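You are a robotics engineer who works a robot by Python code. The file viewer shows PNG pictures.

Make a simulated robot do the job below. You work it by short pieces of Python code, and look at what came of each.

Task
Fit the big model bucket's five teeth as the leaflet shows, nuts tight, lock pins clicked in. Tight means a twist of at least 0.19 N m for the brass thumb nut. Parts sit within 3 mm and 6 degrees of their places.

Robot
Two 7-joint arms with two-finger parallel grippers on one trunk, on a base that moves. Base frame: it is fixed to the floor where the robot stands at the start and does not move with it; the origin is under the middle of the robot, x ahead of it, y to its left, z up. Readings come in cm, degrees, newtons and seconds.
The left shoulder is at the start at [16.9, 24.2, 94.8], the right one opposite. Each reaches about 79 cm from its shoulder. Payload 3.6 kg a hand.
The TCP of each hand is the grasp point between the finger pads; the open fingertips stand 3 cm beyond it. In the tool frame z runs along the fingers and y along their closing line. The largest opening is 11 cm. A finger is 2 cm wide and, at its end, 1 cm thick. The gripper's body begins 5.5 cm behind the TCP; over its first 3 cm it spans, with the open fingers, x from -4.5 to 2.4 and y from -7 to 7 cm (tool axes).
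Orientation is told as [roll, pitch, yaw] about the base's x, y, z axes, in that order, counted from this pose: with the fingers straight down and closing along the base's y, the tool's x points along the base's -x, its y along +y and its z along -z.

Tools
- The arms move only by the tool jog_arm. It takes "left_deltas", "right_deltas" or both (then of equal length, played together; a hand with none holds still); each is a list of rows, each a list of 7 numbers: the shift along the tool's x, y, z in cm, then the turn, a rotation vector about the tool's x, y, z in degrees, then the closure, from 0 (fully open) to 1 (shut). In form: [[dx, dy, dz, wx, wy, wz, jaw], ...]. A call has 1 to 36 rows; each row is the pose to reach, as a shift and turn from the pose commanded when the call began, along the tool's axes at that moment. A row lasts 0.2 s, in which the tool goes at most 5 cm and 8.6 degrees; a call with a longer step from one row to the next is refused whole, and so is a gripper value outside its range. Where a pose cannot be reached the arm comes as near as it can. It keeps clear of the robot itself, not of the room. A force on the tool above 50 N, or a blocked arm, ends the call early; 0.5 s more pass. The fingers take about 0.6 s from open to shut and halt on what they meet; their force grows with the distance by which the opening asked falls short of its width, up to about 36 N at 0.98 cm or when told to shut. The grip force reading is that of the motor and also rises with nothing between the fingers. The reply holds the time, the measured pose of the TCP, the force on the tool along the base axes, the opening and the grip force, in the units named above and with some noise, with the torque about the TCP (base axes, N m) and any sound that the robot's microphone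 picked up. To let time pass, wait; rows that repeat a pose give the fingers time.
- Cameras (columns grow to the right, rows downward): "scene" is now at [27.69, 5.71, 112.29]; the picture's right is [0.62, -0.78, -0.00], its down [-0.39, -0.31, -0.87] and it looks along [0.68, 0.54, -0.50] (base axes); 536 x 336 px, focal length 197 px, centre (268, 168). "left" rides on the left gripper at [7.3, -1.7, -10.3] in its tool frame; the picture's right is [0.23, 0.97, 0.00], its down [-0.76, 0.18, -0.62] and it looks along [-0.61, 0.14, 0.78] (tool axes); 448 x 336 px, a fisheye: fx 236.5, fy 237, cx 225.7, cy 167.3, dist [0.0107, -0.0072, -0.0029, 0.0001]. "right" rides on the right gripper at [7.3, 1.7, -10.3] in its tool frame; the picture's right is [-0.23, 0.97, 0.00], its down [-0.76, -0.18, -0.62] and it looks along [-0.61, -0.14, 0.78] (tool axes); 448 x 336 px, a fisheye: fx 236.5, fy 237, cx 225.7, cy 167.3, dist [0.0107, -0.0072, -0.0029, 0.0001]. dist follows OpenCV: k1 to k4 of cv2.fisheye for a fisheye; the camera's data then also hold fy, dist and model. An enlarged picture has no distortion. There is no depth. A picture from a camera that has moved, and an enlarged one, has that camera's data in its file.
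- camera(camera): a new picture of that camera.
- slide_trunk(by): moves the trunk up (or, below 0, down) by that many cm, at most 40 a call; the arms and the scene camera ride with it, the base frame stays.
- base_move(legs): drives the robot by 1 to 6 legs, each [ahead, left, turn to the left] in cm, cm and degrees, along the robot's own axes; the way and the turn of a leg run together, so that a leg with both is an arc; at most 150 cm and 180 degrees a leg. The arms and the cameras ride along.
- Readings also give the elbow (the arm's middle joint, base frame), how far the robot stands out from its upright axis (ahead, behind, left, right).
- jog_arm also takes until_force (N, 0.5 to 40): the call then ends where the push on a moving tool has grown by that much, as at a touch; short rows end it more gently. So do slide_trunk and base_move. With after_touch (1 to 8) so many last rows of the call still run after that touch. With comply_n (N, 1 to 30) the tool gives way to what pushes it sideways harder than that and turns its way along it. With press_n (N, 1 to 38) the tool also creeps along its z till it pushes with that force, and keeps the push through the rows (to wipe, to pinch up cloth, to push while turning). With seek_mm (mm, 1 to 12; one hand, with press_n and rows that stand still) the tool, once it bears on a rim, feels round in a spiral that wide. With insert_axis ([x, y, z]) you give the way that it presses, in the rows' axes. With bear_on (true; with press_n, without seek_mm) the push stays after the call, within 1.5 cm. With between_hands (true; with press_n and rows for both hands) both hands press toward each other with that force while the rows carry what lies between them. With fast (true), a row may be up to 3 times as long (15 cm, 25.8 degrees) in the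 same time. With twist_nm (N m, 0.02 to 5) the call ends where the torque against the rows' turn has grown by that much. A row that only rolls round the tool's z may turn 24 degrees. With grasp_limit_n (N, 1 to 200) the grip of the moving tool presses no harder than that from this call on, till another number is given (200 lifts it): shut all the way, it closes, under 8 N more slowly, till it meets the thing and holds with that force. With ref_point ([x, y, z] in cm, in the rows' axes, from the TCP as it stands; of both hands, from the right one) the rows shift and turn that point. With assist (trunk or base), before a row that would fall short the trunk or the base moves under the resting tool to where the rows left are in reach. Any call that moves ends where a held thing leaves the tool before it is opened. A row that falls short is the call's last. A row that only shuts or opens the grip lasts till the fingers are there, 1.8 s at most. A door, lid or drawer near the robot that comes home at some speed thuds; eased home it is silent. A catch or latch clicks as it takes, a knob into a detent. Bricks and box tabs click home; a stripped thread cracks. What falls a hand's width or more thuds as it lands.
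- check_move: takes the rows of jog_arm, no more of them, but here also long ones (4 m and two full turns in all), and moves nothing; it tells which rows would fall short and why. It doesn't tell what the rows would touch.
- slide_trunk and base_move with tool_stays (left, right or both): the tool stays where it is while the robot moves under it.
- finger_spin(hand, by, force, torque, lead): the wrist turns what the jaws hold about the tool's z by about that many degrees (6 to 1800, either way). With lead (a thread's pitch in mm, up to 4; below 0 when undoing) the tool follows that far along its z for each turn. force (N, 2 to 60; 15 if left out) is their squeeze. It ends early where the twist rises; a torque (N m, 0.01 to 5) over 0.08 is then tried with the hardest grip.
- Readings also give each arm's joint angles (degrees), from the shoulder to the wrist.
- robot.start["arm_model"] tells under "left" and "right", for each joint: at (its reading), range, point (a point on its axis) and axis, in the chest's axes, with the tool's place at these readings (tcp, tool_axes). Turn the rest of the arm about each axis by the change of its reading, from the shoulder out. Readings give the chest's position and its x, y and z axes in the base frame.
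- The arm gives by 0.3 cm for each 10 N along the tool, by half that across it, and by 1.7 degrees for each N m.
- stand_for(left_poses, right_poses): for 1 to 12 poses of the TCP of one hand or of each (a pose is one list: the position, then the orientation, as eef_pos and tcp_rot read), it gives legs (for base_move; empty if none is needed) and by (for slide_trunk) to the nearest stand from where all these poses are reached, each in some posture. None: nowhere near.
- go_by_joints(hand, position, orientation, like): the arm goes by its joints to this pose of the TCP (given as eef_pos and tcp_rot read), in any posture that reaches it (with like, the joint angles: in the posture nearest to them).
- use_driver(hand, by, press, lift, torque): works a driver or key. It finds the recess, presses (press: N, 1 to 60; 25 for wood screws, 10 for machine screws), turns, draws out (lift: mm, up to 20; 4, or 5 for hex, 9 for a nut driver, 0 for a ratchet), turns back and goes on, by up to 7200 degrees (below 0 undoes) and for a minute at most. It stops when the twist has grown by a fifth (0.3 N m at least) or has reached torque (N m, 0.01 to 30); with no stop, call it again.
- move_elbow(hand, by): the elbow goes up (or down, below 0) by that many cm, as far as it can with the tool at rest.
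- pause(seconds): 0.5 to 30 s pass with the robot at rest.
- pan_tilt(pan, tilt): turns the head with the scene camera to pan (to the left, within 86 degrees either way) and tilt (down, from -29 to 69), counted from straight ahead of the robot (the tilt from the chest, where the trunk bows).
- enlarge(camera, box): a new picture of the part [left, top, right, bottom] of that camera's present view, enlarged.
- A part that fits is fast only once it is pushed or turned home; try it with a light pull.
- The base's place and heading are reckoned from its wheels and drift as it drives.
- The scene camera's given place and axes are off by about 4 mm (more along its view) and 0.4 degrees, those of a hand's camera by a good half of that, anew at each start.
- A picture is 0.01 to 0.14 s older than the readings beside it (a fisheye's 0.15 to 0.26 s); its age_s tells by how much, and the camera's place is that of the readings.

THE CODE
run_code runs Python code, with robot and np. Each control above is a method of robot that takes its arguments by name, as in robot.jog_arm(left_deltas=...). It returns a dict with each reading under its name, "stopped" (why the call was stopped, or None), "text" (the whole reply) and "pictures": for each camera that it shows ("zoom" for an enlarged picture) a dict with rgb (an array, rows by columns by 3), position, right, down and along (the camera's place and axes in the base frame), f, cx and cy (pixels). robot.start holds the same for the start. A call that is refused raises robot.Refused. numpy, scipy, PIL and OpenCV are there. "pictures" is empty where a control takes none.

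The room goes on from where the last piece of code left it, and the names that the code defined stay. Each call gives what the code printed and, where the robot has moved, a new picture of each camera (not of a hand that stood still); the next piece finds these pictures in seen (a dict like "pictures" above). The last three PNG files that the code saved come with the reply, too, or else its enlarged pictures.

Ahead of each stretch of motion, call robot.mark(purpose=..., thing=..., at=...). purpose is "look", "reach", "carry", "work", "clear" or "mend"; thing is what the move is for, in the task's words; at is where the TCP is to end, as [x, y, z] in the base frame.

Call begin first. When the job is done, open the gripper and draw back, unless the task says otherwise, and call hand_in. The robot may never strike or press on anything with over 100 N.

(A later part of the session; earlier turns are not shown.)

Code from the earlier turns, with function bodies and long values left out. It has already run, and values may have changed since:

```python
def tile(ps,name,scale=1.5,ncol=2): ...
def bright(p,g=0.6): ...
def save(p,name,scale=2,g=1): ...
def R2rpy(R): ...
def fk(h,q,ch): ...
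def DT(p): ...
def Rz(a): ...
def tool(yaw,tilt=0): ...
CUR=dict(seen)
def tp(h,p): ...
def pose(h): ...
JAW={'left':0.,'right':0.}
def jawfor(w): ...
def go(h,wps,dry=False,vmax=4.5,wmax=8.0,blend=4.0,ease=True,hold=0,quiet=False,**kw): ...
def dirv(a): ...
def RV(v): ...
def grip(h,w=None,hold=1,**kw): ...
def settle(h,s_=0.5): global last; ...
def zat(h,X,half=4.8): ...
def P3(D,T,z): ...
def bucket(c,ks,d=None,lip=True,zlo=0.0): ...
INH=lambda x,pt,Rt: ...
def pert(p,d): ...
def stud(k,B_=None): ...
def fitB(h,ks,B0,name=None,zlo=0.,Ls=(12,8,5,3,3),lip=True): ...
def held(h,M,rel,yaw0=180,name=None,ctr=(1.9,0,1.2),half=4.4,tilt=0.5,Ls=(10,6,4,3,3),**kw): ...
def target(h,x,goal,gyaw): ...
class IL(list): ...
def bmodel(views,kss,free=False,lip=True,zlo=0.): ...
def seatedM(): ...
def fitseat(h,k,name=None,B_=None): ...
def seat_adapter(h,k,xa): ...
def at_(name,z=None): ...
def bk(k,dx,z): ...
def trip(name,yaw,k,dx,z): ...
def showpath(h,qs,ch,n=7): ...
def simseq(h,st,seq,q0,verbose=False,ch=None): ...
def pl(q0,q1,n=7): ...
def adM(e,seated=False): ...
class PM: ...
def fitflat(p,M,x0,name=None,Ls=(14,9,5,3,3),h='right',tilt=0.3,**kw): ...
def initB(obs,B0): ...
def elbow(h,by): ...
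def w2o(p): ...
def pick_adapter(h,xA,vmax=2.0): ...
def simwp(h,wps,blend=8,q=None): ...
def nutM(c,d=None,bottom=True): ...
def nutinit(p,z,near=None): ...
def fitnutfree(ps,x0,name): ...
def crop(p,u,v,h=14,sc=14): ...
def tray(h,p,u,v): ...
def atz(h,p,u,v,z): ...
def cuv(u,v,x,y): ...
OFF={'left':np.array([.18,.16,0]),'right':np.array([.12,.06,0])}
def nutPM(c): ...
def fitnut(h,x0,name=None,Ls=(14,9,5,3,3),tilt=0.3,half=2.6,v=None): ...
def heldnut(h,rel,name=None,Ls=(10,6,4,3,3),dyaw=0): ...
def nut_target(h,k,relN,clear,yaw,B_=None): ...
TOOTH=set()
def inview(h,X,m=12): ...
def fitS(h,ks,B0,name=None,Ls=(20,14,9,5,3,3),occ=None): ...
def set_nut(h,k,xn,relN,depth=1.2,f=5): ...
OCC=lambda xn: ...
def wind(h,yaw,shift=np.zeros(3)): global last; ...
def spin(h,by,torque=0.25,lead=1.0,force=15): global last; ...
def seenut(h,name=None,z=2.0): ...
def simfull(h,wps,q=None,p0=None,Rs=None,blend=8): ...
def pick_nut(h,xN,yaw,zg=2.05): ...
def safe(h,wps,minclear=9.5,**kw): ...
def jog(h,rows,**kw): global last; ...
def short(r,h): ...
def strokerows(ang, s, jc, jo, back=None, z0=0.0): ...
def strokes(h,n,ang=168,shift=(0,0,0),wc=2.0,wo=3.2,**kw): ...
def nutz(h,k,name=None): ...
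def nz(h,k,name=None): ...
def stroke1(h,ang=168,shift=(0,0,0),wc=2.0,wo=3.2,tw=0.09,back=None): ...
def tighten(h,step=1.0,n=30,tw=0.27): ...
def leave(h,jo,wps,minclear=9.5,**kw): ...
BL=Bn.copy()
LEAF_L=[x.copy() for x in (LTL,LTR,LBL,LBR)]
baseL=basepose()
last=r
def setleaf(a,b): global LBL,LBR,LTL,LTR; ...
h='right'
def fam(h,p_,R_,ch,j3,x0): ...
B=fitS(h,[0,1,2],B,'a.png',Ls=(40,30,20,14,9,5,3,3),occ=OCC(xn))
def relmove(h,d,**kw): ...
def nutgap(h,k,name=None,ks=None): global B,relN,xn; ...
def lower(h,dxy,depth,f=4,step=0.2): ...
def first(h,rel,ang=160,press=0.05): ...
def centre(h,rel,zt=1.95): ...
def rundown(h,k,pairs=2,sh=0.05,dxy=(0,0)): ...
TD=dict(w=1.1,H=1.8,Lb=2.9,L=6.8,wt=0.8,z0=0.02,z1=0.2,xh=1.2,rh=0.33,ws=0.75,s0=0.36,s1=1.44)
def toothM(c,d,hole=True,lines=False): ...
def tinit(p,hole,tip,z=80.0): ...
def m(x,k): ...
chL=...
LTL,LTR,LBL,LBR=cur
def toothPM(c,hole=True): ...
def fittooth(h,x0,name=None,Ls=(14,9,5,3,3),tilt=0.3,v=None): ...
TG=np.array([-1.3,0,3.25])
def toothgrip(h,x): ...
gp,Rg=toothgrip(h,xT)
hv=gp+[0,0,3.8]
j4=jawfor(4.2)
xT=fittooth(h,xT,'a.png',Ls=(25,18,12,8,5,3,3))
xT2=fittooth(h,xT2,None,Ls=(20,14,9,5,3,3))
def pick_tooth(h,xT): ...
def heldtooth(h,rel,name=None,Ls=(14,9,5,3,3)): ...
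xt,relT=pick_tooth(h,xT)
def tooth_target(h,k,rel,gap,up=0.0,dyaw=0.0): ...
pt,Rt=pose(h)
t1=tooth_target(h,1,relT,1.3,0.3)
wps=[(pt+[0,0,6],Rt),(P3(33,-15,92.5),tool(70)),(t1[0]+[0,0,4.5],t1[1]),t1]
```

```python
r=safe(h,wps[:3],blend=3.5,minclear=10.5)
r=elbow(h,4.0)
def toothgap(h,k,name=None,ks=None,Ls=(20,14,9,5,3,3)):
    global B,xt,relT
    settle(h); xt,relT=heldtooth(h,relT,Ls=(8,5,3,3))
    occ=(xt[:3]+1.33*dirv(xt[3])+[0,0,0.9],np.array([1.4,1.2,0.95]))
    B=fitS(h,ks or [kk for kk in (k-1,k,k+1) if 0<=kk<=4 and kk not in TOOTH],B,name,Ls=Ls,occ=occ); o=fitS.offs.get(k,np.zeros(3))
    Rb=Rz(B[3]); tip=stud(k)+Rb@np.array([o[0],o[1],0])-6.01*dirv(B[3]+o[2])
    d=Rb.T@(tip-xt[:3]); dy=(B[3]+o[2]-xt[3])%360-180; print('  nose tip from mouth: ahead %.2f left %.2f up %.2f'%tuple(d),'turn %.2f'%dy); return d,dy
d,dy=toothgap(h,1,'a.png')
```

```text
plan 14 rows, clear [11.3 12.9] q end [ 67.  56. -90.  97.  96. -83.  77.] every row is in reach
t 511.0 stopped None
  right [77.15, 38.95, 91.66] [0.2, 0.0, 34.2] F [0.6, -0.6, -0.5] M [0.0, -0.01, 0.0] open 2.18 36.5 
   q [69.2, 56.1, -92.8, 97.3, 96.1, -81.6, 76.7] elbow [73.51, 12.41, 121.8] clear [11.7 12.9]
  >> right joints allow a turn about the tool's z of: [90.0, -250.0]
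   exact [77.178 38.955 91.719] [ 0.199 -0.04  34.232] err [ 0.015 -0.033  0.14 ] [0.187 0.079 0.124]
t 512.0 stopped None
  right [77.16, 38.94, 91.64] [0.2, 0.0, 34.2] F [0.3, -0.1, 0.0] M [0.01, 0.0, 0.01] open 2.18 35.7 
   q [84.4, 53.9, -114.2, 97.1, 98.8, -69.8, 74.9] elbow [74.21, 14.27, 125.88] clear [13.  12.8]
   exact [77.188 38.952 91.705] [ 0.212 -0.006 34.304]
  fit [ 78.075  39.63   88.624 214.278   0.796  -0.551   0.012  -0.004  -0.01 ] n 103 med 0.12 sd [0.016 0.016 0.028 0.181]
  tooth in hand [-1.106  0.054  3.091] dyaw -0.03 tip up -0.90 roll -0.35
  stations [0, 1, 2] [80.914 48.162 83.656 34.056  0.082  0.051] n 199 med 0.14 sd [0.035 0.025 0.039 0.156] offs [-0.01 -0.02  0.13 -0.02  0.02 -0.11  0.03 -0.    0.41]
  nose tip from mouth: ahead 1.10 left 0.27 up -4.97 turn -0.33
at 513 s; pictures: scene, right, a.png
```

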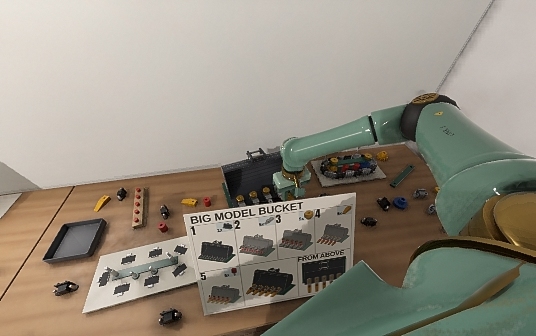

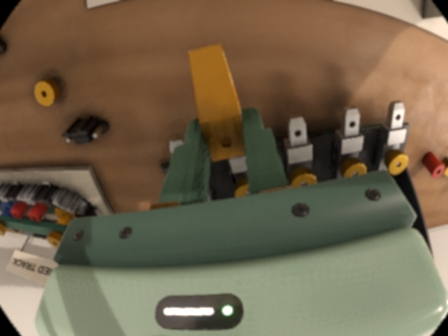

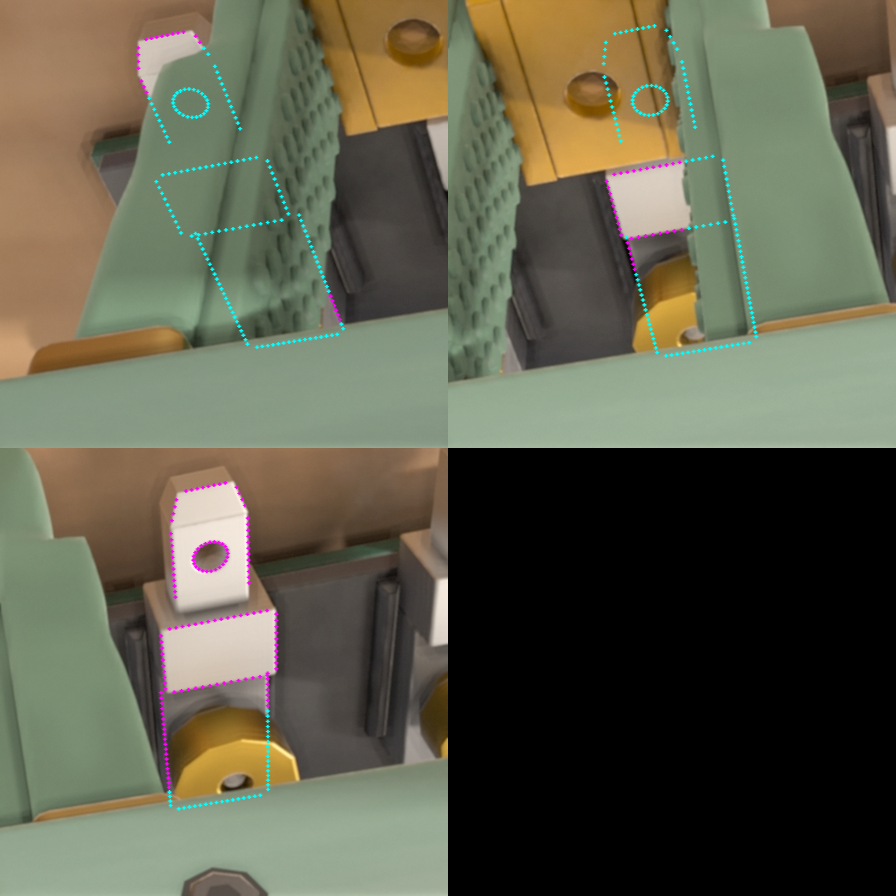

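```python
def toothmove(h,d,dy=0,gap=0.7,pitch=0.0,**kw):
    pt,Rt=pose(h); Rb=Rz(B[3]); dw=Rb@np.array([d[0]-gap,d[1],d[2]]); Rd=Rz(dy)@RV(Rb@np.array([0,pitch,0])); mouth=pt+Rt@relT
    return go(h,[(mouth+dw-Rd@Rt@relT,Rd@Rt)],**kw)
r=toothmove(h,d,dy,gap=0.75,pitch=0.4,vmax=2.0)
d,dy=toothgap(h,1,'a.png')
```

```text
t 513.7 stopped None
  right [77.27, 39.29, 86.53] [0.1, 0.3, 33.8] F [0.1, 0.3, -1.0] M [0.02, 0.0, -0.01] open 2.18 36.4 
   q [78.9, 49.0, -115.7, 89.2, 95.9, -62.8, 72.1] elbow [74.13, 16.61, 123.22] clear [11.1 13.2]
  >> right joints allow a turn about the tool's z of: [100.0, -240.0]
   exact [77.189 39.341 86.683] [ 0.107  0.346 33.811] err [-0.159 -0.047 -0.071] [-0.059 -0.097 -0.169]
  fit [ 78.014  39.978  83.67  213.775   0.286  -0.227   0.006  -0.002  -0.014] n 104 med 0.13 sd [0.017 0.016 0.028 0.181]
  tooth in hand [-1.054  0.062  3.027] dyaw -0.05 tip up -0.35 roll -0.11
  stations [0, 1, 2] [80.848 48.158 83.76  34.014  0.08   0.051] n 126 med 0.21 sd [0.045 0.028 0.047 0.207] offs [ 0.   -0.01  0.1  -0.03  0.03  0.01  0.03 -0.02  0.2 ]
  nose tip from mouth: ahead 0.88 left -0.02 up 0.09 turn 0.25
at 514 s; pictures: scene, right, a.png
```

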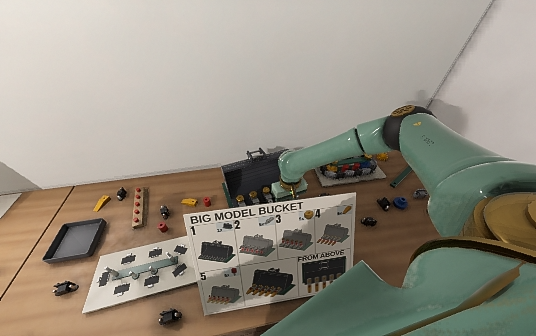

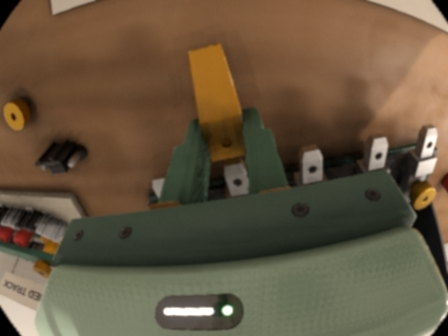

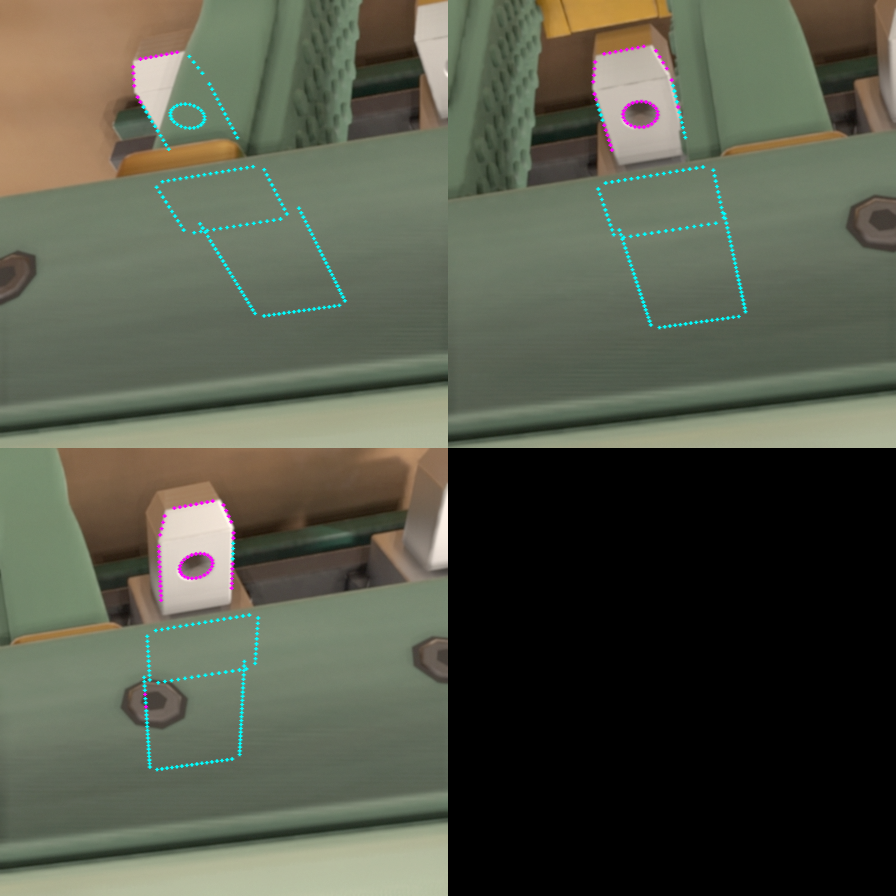

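```python
occ=(xt[:3]+1.33*dirv(xt[3])+[0,0,0.9],np.array([1.4,1.2,0.95]))
B2=fitS(h,[0,1,2,3,4],B,None,Ls=(6,4,3,3),occ=occ); print(Rz(-B[3])@(stud(1,B2)-stud(1)))
```

```text
stations [0, 1, 2, 3, 4] [80.895 48.157 83.753 33.909  0.105 -0.237] n 326 med 0.34 sd [0.021 0.025 0.024 0.112] offs [-0.01 -0.01  0.08 -0.04  0.03 -0.11  0.03  0.    0.1   0.01 -0.03  0.4   0.01  0.    0.28]
[ 0.029 -0.026 -0.006]
at 514 s; pictures: 945_zoom.png, 946_zoom.png, 947_zoom.png
```

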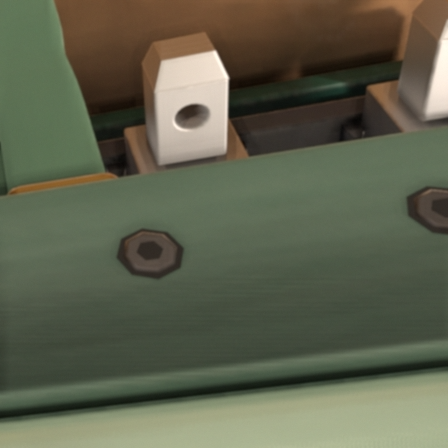

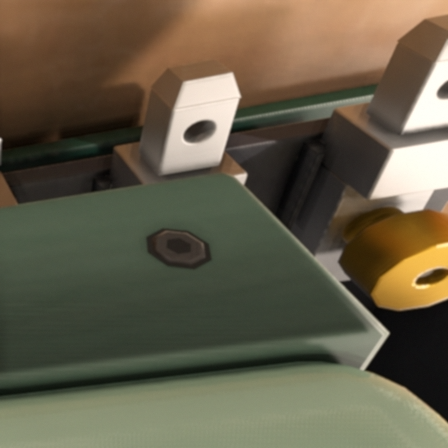

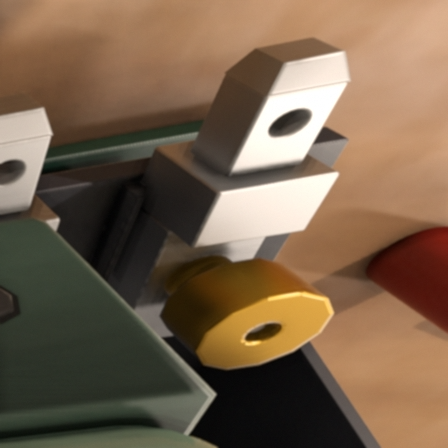

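```python
def slide(h,d,dy=0,extra=0.35,f=9,step=0.3):
    pt,Rt=pose(h); Rb=Rz(B[3]); tot=d[0]+2.56+extra; n=int(np.ceil(tot/step)); w=Rt.T@np.array([0,0,dy])
    rows=[[*(Rt.T@Rb@np.array([tot*(i+1)/n,d[1],d[2]])),*w,JAW[h]] for i in range(n)]
    p0=np.array(last[h+'_eef_pos']); r=jog(h,rows,until_force=f); short(r,h)
    mv=Rb.T@(np.array(r[h+'_eef_pos'])-p0); print('  moved',mv,'of',d[0]+2.56,'F(bucket axes)',Rb.T@np.array(r[h+'_wrist_force'])); return r
robot.mark(purpose='work',thing='yellow tooth',at=list(tooth_target(h,1,relT,-2.56)[0].round(1)))
r=slide(h,d+[0,-0.01,0.02],dy*0.6)
settle(h); print(Rz(-B[3])@np.array(last[h+'_mean force']))
v=zat(h,stud(1)-4.0*dirv(B[3])+[0,0,1.8],2.6); save(v,'a.png',g=0.7)
```

```text
t 517.1 stop None [80.29, 41.16, 86.54] [0.0, 0.6, 33.9] F [-4.6, -4.4, 0.7] M [-0.02, 0.06, 0.05] open 2.18 36.2 clear [12.9 16.6]
  moved [ 3.538 -0.156 -0.02 ] of 3.4399740638103924 F(bucket axes) [-6.274 -1.074  0.7  ]
[-5.676 -0.151  0.17 ]
at 518 s; pictures: scene, right, a.png
```

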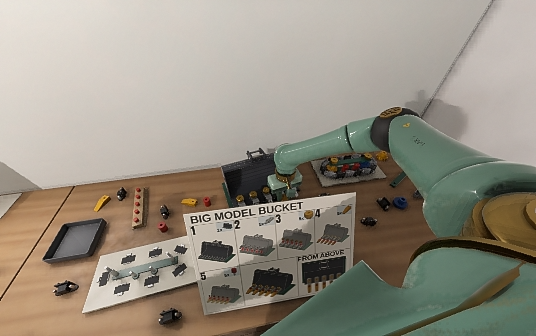

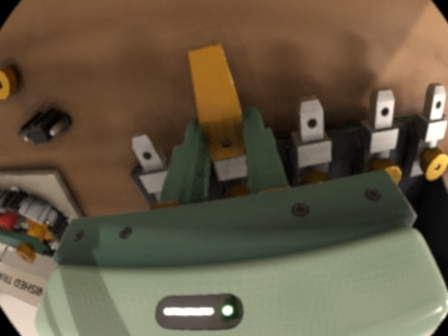

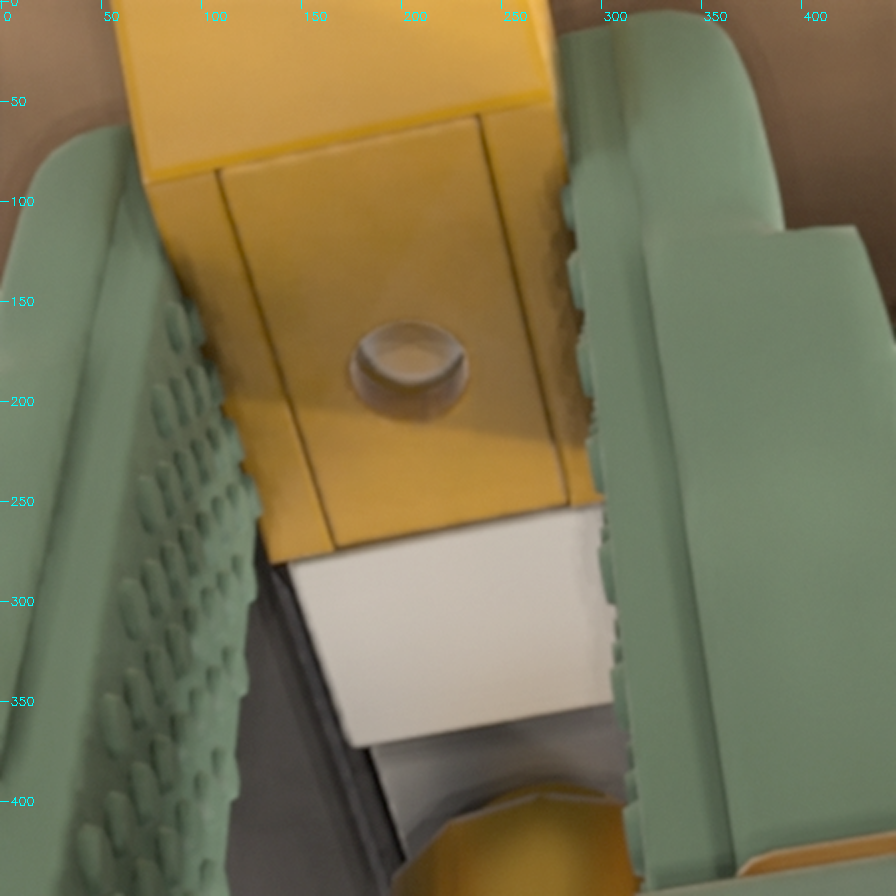

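```python
TOOTH.add(1); pt,Rt=pose(h)
xT=xT2.copy(); xT[2]=80.1; gp,Rg=toothgrip(h,xT); hv=gp+[0,0,3.8]
robot.mark(purpose='reach',thing='yellow tooth',at=list(gp.round(1)))
r=leave(h,jawfor(3.6),[(pt+[0,0,5.5],Rt,j4),(P3(34,-15,93),tool(32),j4),(hv+[0,0,3],Rg,j4),(hv,Rg,j4)],blend=3.0,minclear=11)
settle(h); xT=fittooth(h,xT,'a.png',Ls=(25,18,12,8,5,3,3))
```

```text
plan 17 rows, clear [14.1 16.7] q end [  89.  111. -141.   78.  120.  -43.  -14.] every row is in reach
t 522.6 stopped None
  right [74.87, -13.05, 86.92] [0.0, -0.2, 24.7] F [0.4, 0.0, -0.5] M [0.0, -0.02, -0.02] open 4.2 0.1 
   q [90.1, 111.3, -141.6, 78.4, 119.2, -43.0, -13.3] elbow [56.53, -10.64, 128.32] clear [34.4 35.1]
  >> right joints allow a turn about the tool's z of: [210.0, -170.0]
   exact [ 74.857 -13.044  87.018] [ 0.024 -0.222 24.693] err [ 0.301  0.368 -0.132] [ 0.115 -0.192 -0.04 ]
  fit [  75.071  -12.621   80.09  -155.195    0.071    0.002    0.008   -0.002   -0.009] n 141 med 0.11 sd [0.013 0.007 0.031 0.081]
at 523 s; pictures: scene, right, a.png
```

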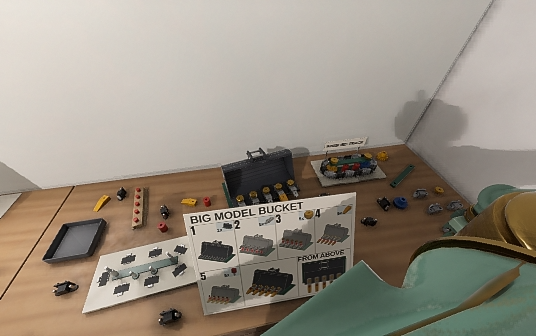

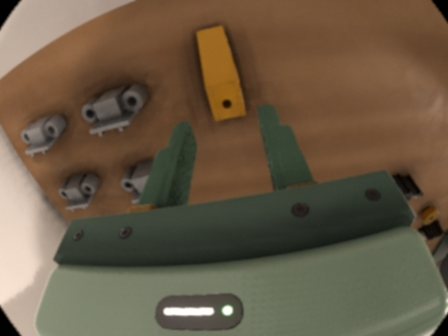

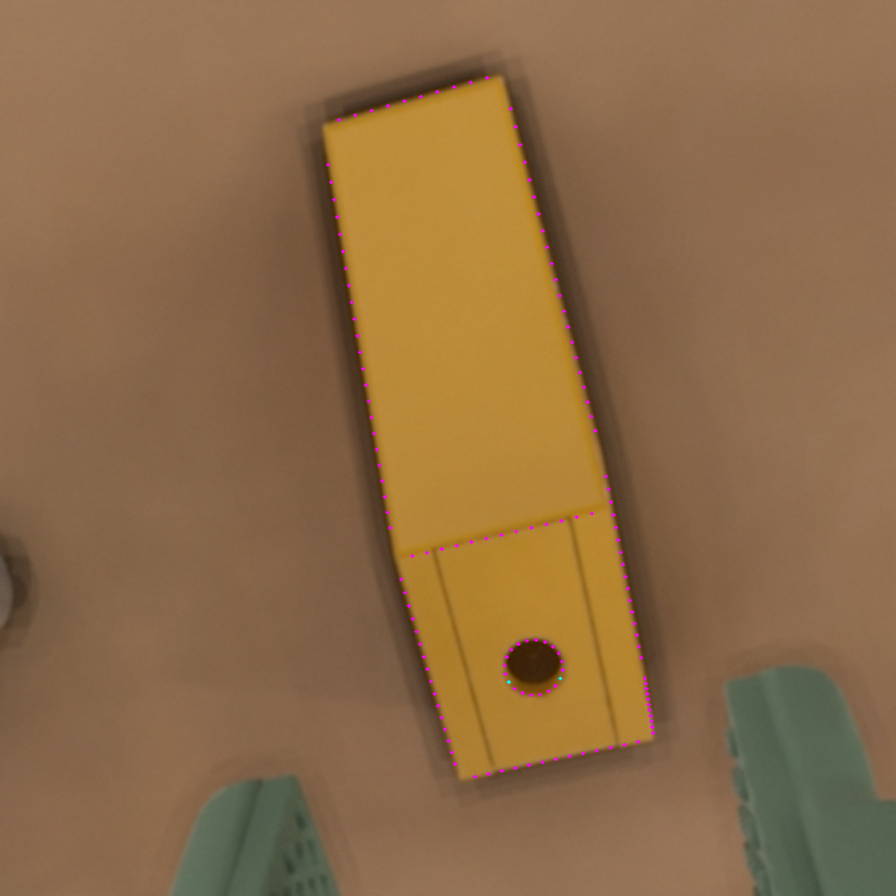

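```python
TG=np.array([-1.35,0,3.38])
xt,relT=pick_tooth(h,xT)
pt,Rt=pose(h); t1=tooth_target(h,0,relT,1.3,0.3)
robot.mark(purpose='carry',thing='yellow tooth',at=list(tooth_target(h,0,relT,-2.56)[0].round(1)))
wps=[(pt+[0,0,6],Rt),(P3(33,-16,92),tool(32)),(t1[0]+[0,0,4.0],t1[1]),t1]
go(h,wps,dry=True,blend=3.5); print(DT(t1[0]))
```

```text
t 524.3 stopped None
  right [74.03, -13.35, 83.24] [0.0, -0.1, 24.7] F [-0.1, 0.2, -0.5] M [0.0, 0.02, -0.02] open 4.2 0.1 
   q [69.6, 94.5, -147.8, 72.8, 162.7, -23.9, -47.7] elbow [63.48, -6.07, 128.35] clear [32.4 34.8]
  >> right joints allow a turn about the tool's z of: [220.0, -120.0]
   exact [ 74.103 -13.199  83.361] [ 0.033 -0.096 24.793] err [-0.016 -0.062 -0.109] [ 0.07  -0.074 -0.011]
  fit [  75.121  -12.645   80.028 -155.081    0.098   -0.038    0.01    -0.004   -0.009] n 143 med 0.15 sd [0.015 0.007 0.025 0.084]
  before grip [-1.421  0.005  3.335] dyaw 0.12600546481502306
t 525.0 stopped None
  right [74.02, -13.35, 83.28] [-0.1, -0.1, 24.7] F [0.4, 0.9, 1.5] M [-0.01, 0.05, 0.04] open 2.18 35.7 
   q [69.5, 94.5, -147.7, 72.8, 162.2, -24.0, -47.3] elbow [63.48, -6.07, 128.35] clear [32.4 34.8]
  >> right joints allow a turn about the tool's z of: [220.0, -120.0]
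   exact [ 74.088 -13.207  83.401] [ 0.03  -0.012 24.869]
  fit [ 75.173 -12.618  80.16  205.102   1.249  -2.337   0.014  -0.007  -0.027] n 104 med 0.21 sd [0.017 0.017 0.029 0.201]
  tooth in hand [-1.231  0.076  3.241] dyaw 0.23 tip up -2.64 roll -0.14
  plan: rows 15 min clear [ 8.8 13.6] min margin 11 q end [ 55.  58. -81.  90.  91. -78.  66.]
   every row is in reach
[31.057 -1.68 ]
at 525 s; pictures: scene, right, b.png, c.png
```

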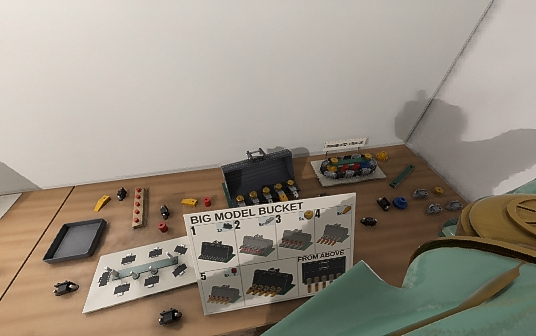

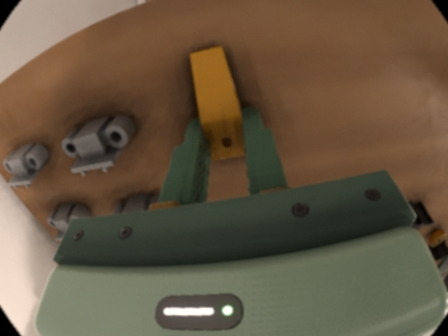

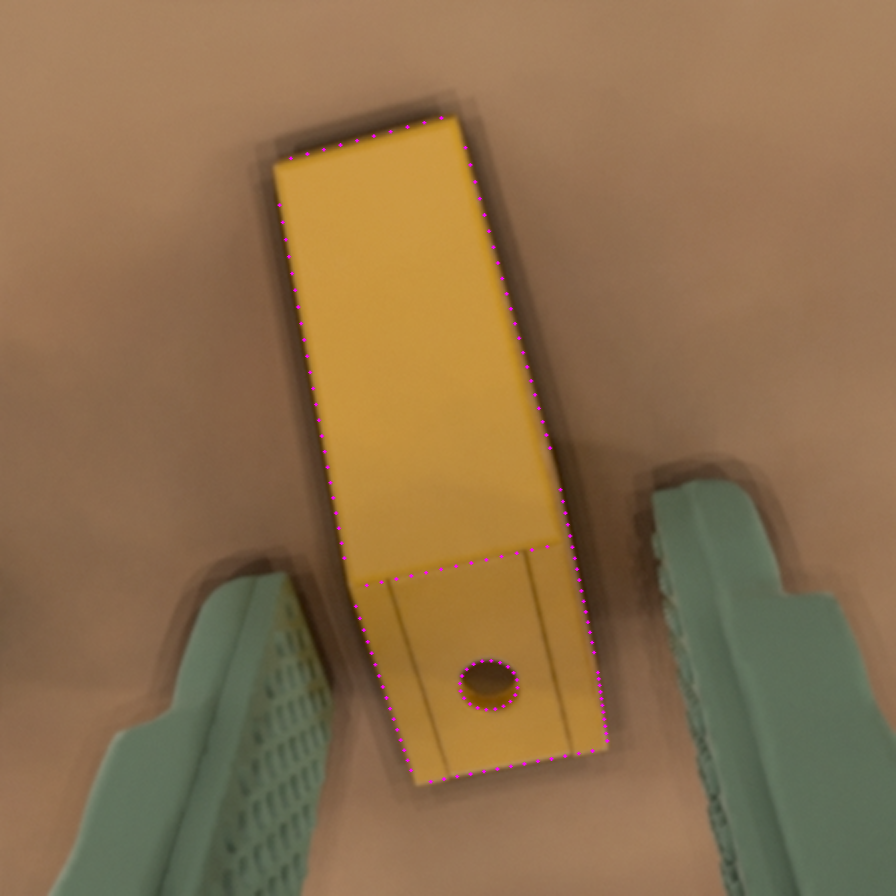

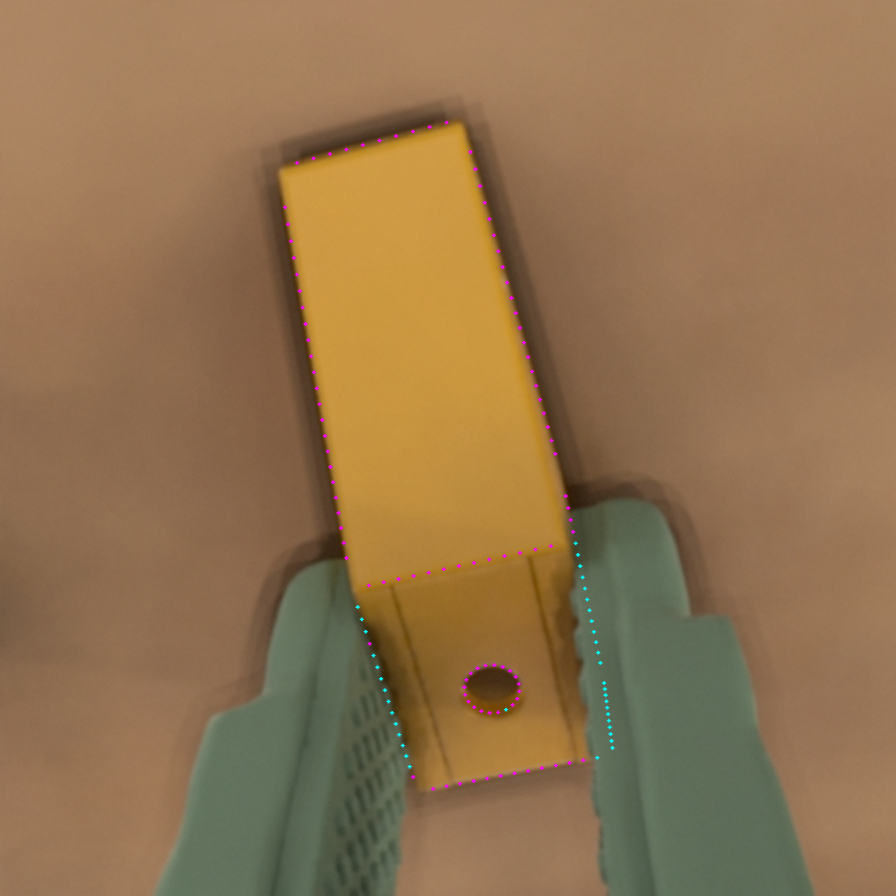

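```python
def toothPM(c,hole=False): return PM(lambda e:toothM(c,dict(TD,w=TD['w']+e[0],wt=TD['wt']+e[0],L=TD['L']+e[1]),hole),[.01,.01])
xt,relT=heldtooth(h,relT)
t1=tooth_target(h,0,relT,1.3,0.3); wps=[(pt+[0,0,6],Rt),(P3(33,-16,92),tool(32)),(t1[0]+[0,0,4.0],t1[1])]
r=safe(h,wps,blend=3.5,minclear=10.5)
```

```text
fit [ 75.184 -12.614  80.155 205.142   1.528  -2.734   0.016  -0.008] n 85 med 0.17 sd [0.017 0.017 0.028 0.205]
  tooth in hand [-1.244  0.075  3.246] dyaw 0.27 tip up -3.12 roll -0.22
  plan 14 rows, clear [10.8 13.6] q end [ 58.  62. -80.  96.  95. -84.  69.] every row is in reach
t 528.4 stopped None
  right [79.6, 34.67, 91.35] [0.2, 0.0, 34.0] F [0.1, 0.5, -0.1] M [0.0, 0.01, -0.03] open 2.18 35.9 
   q [59.9, 62.0, -81.8, 96.6, 95.4, -83.3, 69.4] elbow [72.34, 8.71, 120.91] clear [10.9 13.6]
  >> right joints allow a turn about the tool's z of: [100.0, -240.0]
   exact [79.626 34.673 91.323] [ 0.107 -0.048 34.073] err [-0.036  0.049  0.017] [0.116 0.02  0.059]
at 528 s; pictures: scene, right, 974_zoom.png
```

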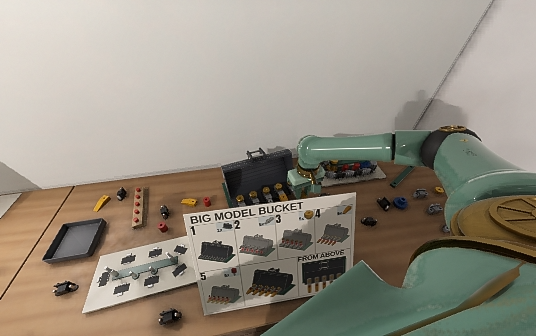

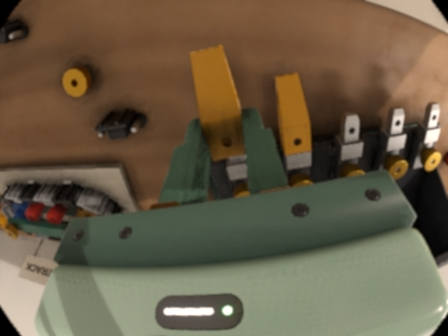

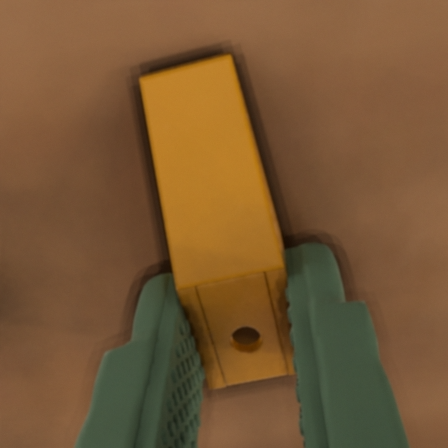

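```python
r=elbow(h,4.5)
def toothPM(c,hole=True): return PM(lambda e:toothM(c,dict(TD,w=TD['w']+0.008+e[0],wt=TD['wt']+0.008+e[0],L=TD['L']-0.005+e[1],rh=TD['rh']+e[2]),hole),[.001,.002,.01])
settle(h); xt,relT=heldtooth(h,relT,'b.png')
```

```text
t 529.5 stopped None
  right [79.59, 34.63, 91.31] [0.2, 0.0, 34.0] F [0.0, -0.2, -0.2] M [0.02, 0.04, -0.04] open 2.18 35.7 
   q [79.8, 60.9, -109.0, 96.3, 98.3, -70.6, 67.8] elbow [73.66, 10.15, 125.22] clear [12.5 13.5]
   exact [79.611 34.644 91.297] [ 0.111 -0.005 34.031]
  fit [ 80.62   35.434  87.958 214.019   1.144  -0.394   0.     -0.     -0.008] n 103 med 0.19 sd [0.01  0.014 0.026 0.169]
  tooth in hand [-1.251  0.067  3.355] dyaw -0.02 tip up -0.97 roll -0.73
at 530 s; pictures: scene, b.png
```

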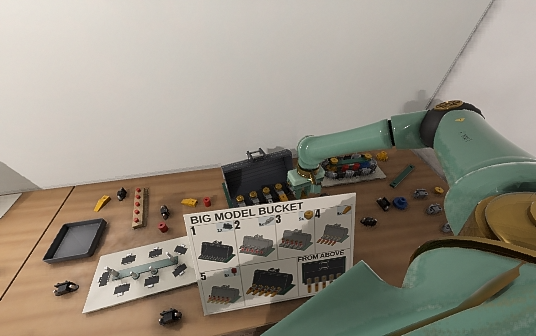

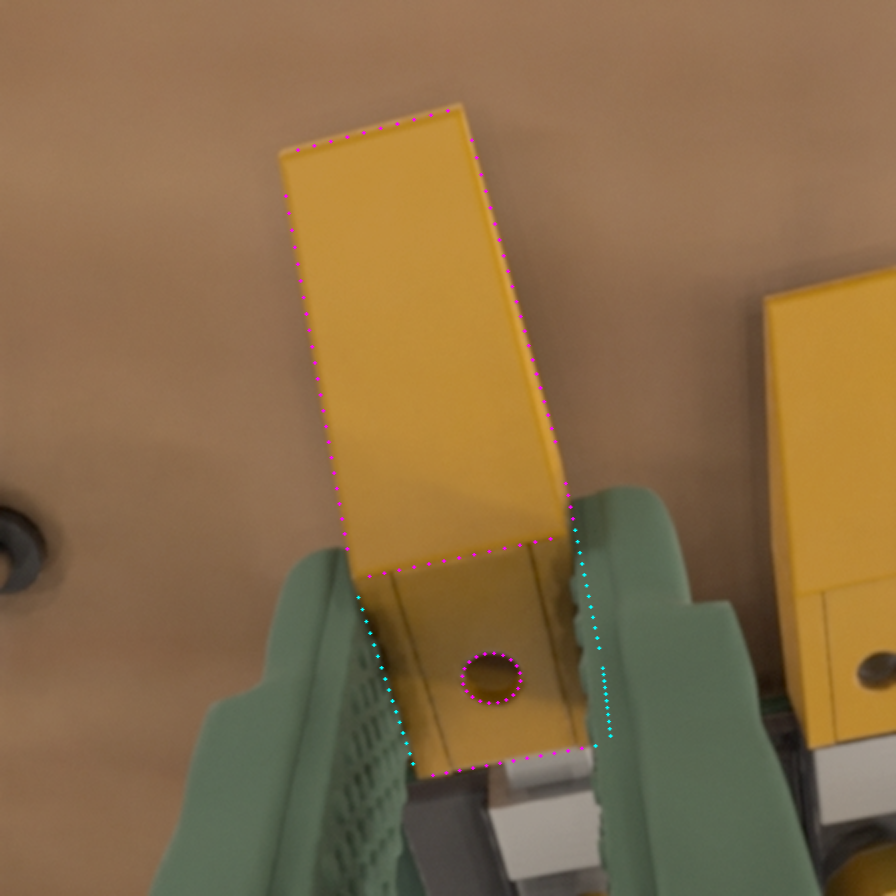

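```python
def heldtooth(h,rel,name=None,Ls=(14,9,5,3,3)):
    pt,Rt=tp(h,CUR[h]); x=fittooth(h,np.r_[pt+Rt@rel,R2rpy(Rt)[2]+180],name,Ls=Ls,tilt=0.4); rel=Rt.T@(x[:3]-pt)
    Ro=RV([x[4],x[5],0])@Rz(x[3]); print('  tooth in hand',rel,'dyaw %.2f'%((x[3]-R2rpy(Rt)[2])%360-180),'tip up %.2f roll %.2f'%(np.degrees(Ro[2,0]),np.degrees(Ro[2,1]))); return x,rel
def toothgap(h,k,name=None,ks=None,Ls=(20,14,9,5,3,3),pause=True):
    global B,xt,relT
    if pause: settle(h)
    xt,relT=heldtooth(h,relT,Ls=(8,5,3,3))
    occ=(xt[:3]+1.33*dirv(xt[3])+[0,0,0.9],np.array([1.4,1.2,0.95]))
    B=fitS(h,ks or [kk for kk in range(5) if abs(kk-k)<=3],B,name,Ls=Ls,occ=occ); o=fitS.offs.get(k,np.zeros(3))
    Rb=Rz(B[3]); tip=stud(k)+Rb@np.array([o[0],o[1],0])-6.01*dirv(B[3]+o[2])
    d=Rb.T@(tip-xt[:3]); dy=(B[3]+o[2]-xt[3])%360-180; print('  nose tip from mouth: ahead %.2f left %.2f up %.2f'%tuple(d),'turn %.2f'%dy); return d,dy
d,dy=toothgap(h,0,None,pause=False)
assert 0.6<d[0]<2 and abs(d[1])<0.8
r=toothmove(h,d,dy,gap=0.7,pitch=0.3,vmax=2.0)
d,dy=toothgap(h,0,'a.png')
```

```text
fit [ 80.622  35.421  87.936 213.887   0.531  -0.188   0.     -0.001  -0.007] n 102 med 0.29 sd [0.01  0.012 0.023 0.149]
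  tooth in hand [-1.245  0.056  3.377] dyaw -0.15 tip up -0.45 roll -0.34
  stations [0, 1, 2, 3] [80.966 48.198 83.605 33.977  0.089 -0.133] n 353 med 0.20 sd [0.024 0.029 0.031 0.13 ] offs [-0.01 -0.03  0.05 -0.03  0.05  0.03  0.02  0.02  0.42  0.02 -0.04  0.23]
  nose tip from mouth: ahead 1.40 left -0.11 up -4.33 turn 0.14
t 531.2 stopped None
  right [80.23, 34.88, 87.05] [0.3, 0.2, 34.1] F [-0.1, 0.2, -0.4] M [-0.01, -0.01, 0.03] open 2.18 36.5 
   q [74.1, 56.6, -108.5, 88.5, 96.1, -64.9, 63.6] elbow [73.49, 12.47, 122.81] clear [10.9 14.2]
  >> right joints allow a turn about the tool's z of: [110.0, -230.0]
   exact [80.092 34.885 86.949] [ 0.172  0.206 34.058] err [-0.192 -0.094 -0.038] [ 0.069 -0.02  -0.126]
  fit [ 81.006  35.593  83.658 213.853   0.158  -0.059  -0.     -0.     -0.008] n 104 med 0.17 sd [0.009 0.011 0.02  0.144]
  tooth in hand [-1.191  0.06   3.294] dyaw -0.21 tip up -0.14 roll -0.10
  stations [0, 1, 2, 3] [80.826 48.124 83.608 34.002  0.134 -0.046] n 277 med 0.27 sd [0.024 0.032 0.026 0.144] offs [-0.02  0.01  0.11  0.   -0.    0.    0.01  0.02  0.14  0.01 -0.03  0.23]
  nose tip from mouth: ahead 0.83 left 0.01 up -0.05 turn 0.26
at 532 s; pictures: scene, right, a.png
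```

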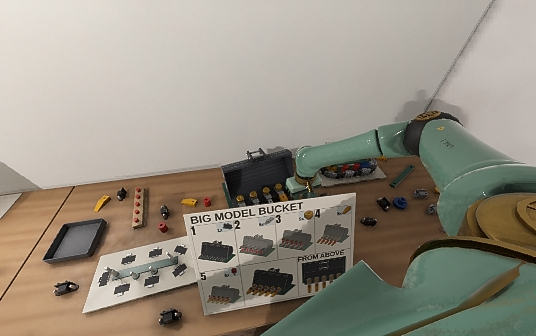

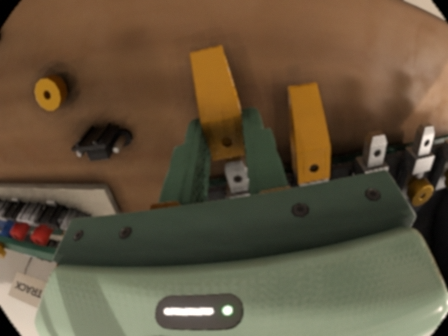

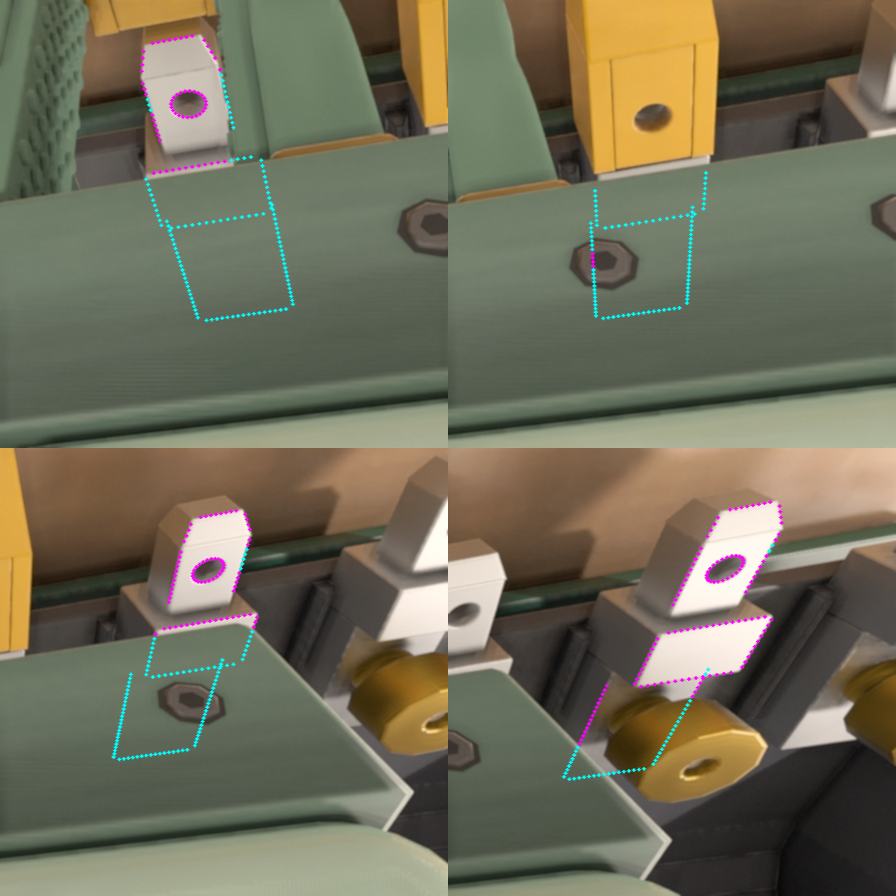

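```python
robot.mark(purpose='work',thing='yellow tooth',at=list(tooth_target(h,0,relT,-2.56)[0].round(1)))
r=slide(h,d+[0,0,0.03],dy*0.6)
settle(h); print(Rz(-B[3])@np.array(last[h+'_mean force']))
v=zat(h,stud(0)-4.0*dirv(B[3])+[0,0,1.8],2.6); v2=zat(h,stud(1)-4.0*dirv(B[3])+[0,0,1.8],2.6); tile([bright(v,.7),bright(v2,.7)],'a.png')
```

```text
t 535.2 stop stopped in row 13 (right hand): the force on the tool changed by as much as was asked; the commanded pose now lies on the row's line, as far along as the tool got [83.05, 36.73, 86.95] [0.2, 0.6, 34.3] F [-2.3, -0.8, -1.0] M [0.01, 0.05, -0.01] open 2.18 36.1 clear [12.6 17.8]
  >> stopped in row 13 (right hand): the force on the tool changed by as much as was asked; the commanded pose now lies on the row's line, as far along as the tool got
  moved [ 3.395 -0.046 -0.1  ] of 3.3876394626083837 F(bucket axes) [-2.354  0.623 -1.   ]
[-2.973  0.618 -0.93 ]
at 536 s; pictures: scene, right, a.png
```

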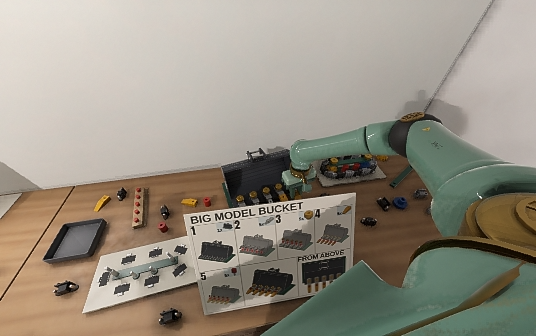

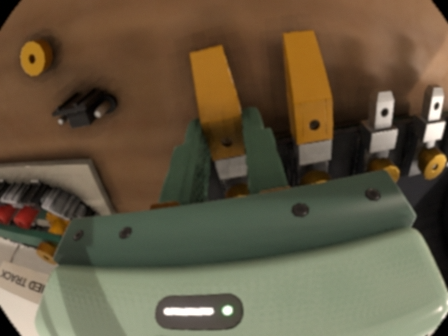

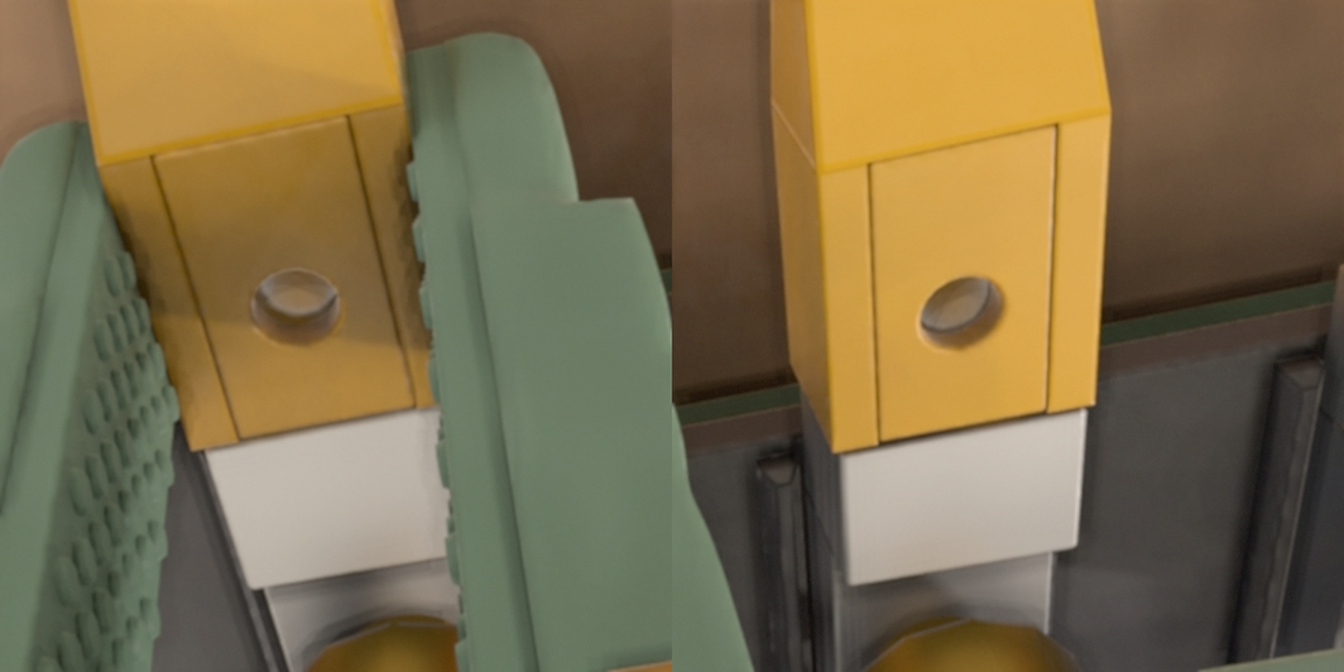

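```python
TOOTH.add(0)
cur=[LTL,LTR,LBL,LBR]; LTL,LTR,LBL,LBR=LEAF_L
def chmove(dD,dT,dh,dz):
    b=np.r_[baseL[:2],0]; sh=P3(dD,dT,0)-P3(0,0,0); return (b+sh+Rz(dh)@(chL[0]-b)+[0,0,dz],Rz(dh)@chL[1])
print('shoulder',fk('left',[72,43,-84,82,102,-93,120],chL)[2][1])
tasks=[('T4',np.array([64.8,111.6,83.4]),-1,[40,110,20,100,-80,0]),('T4h',np.array([64.8,111.6,89]),-1,[40,110,20,100,-80,0]),('T5',np.array([24.2,97.9,83.4]),-28,[100,130,90,100,-50,0]),
 ('pinfar',np.array([70.5,99.7,89.5]),35,[40,100,40,100,-80,60]),('p0',stud(0,BL)-4.6*dirv(BL[3])+[0,0,7.5],35,[84,7,35,120,-84,105]),('t2',stud(2,BL)-8*dirv(BL[3])+[0,0,3.3],35,[83,31,81,104,-80,128]),('t4',stud(4,BL)-8*dirv(BL[3])+[0,0,3.3],35,[83,49,104,95,-80,128])]
for s_ in [(0,0,0,0),(1.5,0,0,0),(0,-2,0,0),(1.5,-1,0,0),(0,0,0,-2),(0,0,-5,0),(3,0,0,0)]:
    ch_=chmove(*s_); out=[]
    for nm,p_,y_,x0_ in tasks:
        q,c_,el,cl=fam('left',p_,tool(y_),ch_,{'T5':-135}.get(nm,-105),x0_); out.append('%s j2 %.0f j4 %.0f cl %.1f%s'%(nm,q[1],q[3],cl[0],'' if c_<1e-3 else ' X'))
    print(s_,' | '.join(out))
LTL,LTR,LBL,LBR=cur
print(last['stands out'], DT(baseL))
```

```text
shoulder [ 32.442  62.68  124.238]
(0, 0, 0, 0) T4 j2 68 j4 11 cl 22.1 X | T4h j2 72 j4 11 cl 22.9 X | T5 j2 157 j4 102 cl 27.6 | pinfar j2 150 j4 58 cl 11.5 | p0 j2 9 j4 41 cl 12.7 | t2 j2 31 j4 82 cl 11.9 | t4 j2 49 j4 105 cl 9.6
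(1.5, 0, 0, 0) T4 j2 69 j4 11 cl 21.8 X | T4h j2 80 j4 28 cl 24.3 | T5 j2 160 j4 103 cl 26.6 | pinfar j2 152 j4 64 cl 10.9 | p0 j2 11 j4 47 cl 13.3 | t2 j2 31 j4 84 cl 11.9 | t4 j2 49 j4 107 cl 9.6
(0, -2, 0, 0) T4 j2 70 j4 11 cl 20.9 X | T4h j2 73 j4 11 cl 21.8 X | T5 j2 156 j4 98 cl 27.0 | pinfar j2 146 j4 54 cl 11.2 | p0 j2 15 j4 50 cl 13.4 | t2 j2 34 j4 86 cl 11.9 | t4 j2 53 j4 107 cl 9.6
(1.5, -1, 0, 0) T4 j2 69 j4 11 cl 21.2 X | T4h j2 77 j4 18 cl 22.8 | T5 j2 159 j4 101 cl 26.3 | pinfar j2 151 j4 62 cl 10.6 | p0 j2 13 j4 51 cl 13.6 | t2 j2 33 j4 87 cl 11.9 | t4 j2 51 j4 109 cl 9.6
(0, 0, 0, -2) T4 j2 70 j4 11 cl 21.4 X | T4h j2 73 j4 11 cl 22.1 X | T5 j2 105 j4 105 cl 26.4 | pinfar j2 150 j4 60 cl 10.8 | p0 j2 10 j4 44 cl 11.9 | t2 j2 32 j4 84 cl 11.9 | t4 j2 50 j4 107 cl 9.6
(0, 0, -5, 0) T4 j2 72 j4 11 cl 20.8 X | T4h j2 77 j4 11 cl 21.7 X | T5 j2 163 j4 99 cl 26.2 | pinfar j2 145 j4 60 cl 11.2 | p0 j2 20 j4 54 cl 13.8 | t2 j2 39 j4 88 cl 11.9 | t4 j2 57 j4 109 cl 9.6
(3, 0, 0, 0) T4 j2 71 j4 16 cl 22.0 | T4h j2 87 j4 40 cl 24.7 | T5 j2 162 j4 103 cl 25.6 | pinfar j2 154 j4 69 cl 10.4 | p0 j2 12 j4 52 cl 13.8 | t2 j2 31 j4 87 cl 11.9 | t4 j2 49 j4 110 cl 9.6
[52.1, 32.0, 60.8, 53.9] [-20.471  29.072]
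at 536 s; pictures: none, as the robot has not moved
```

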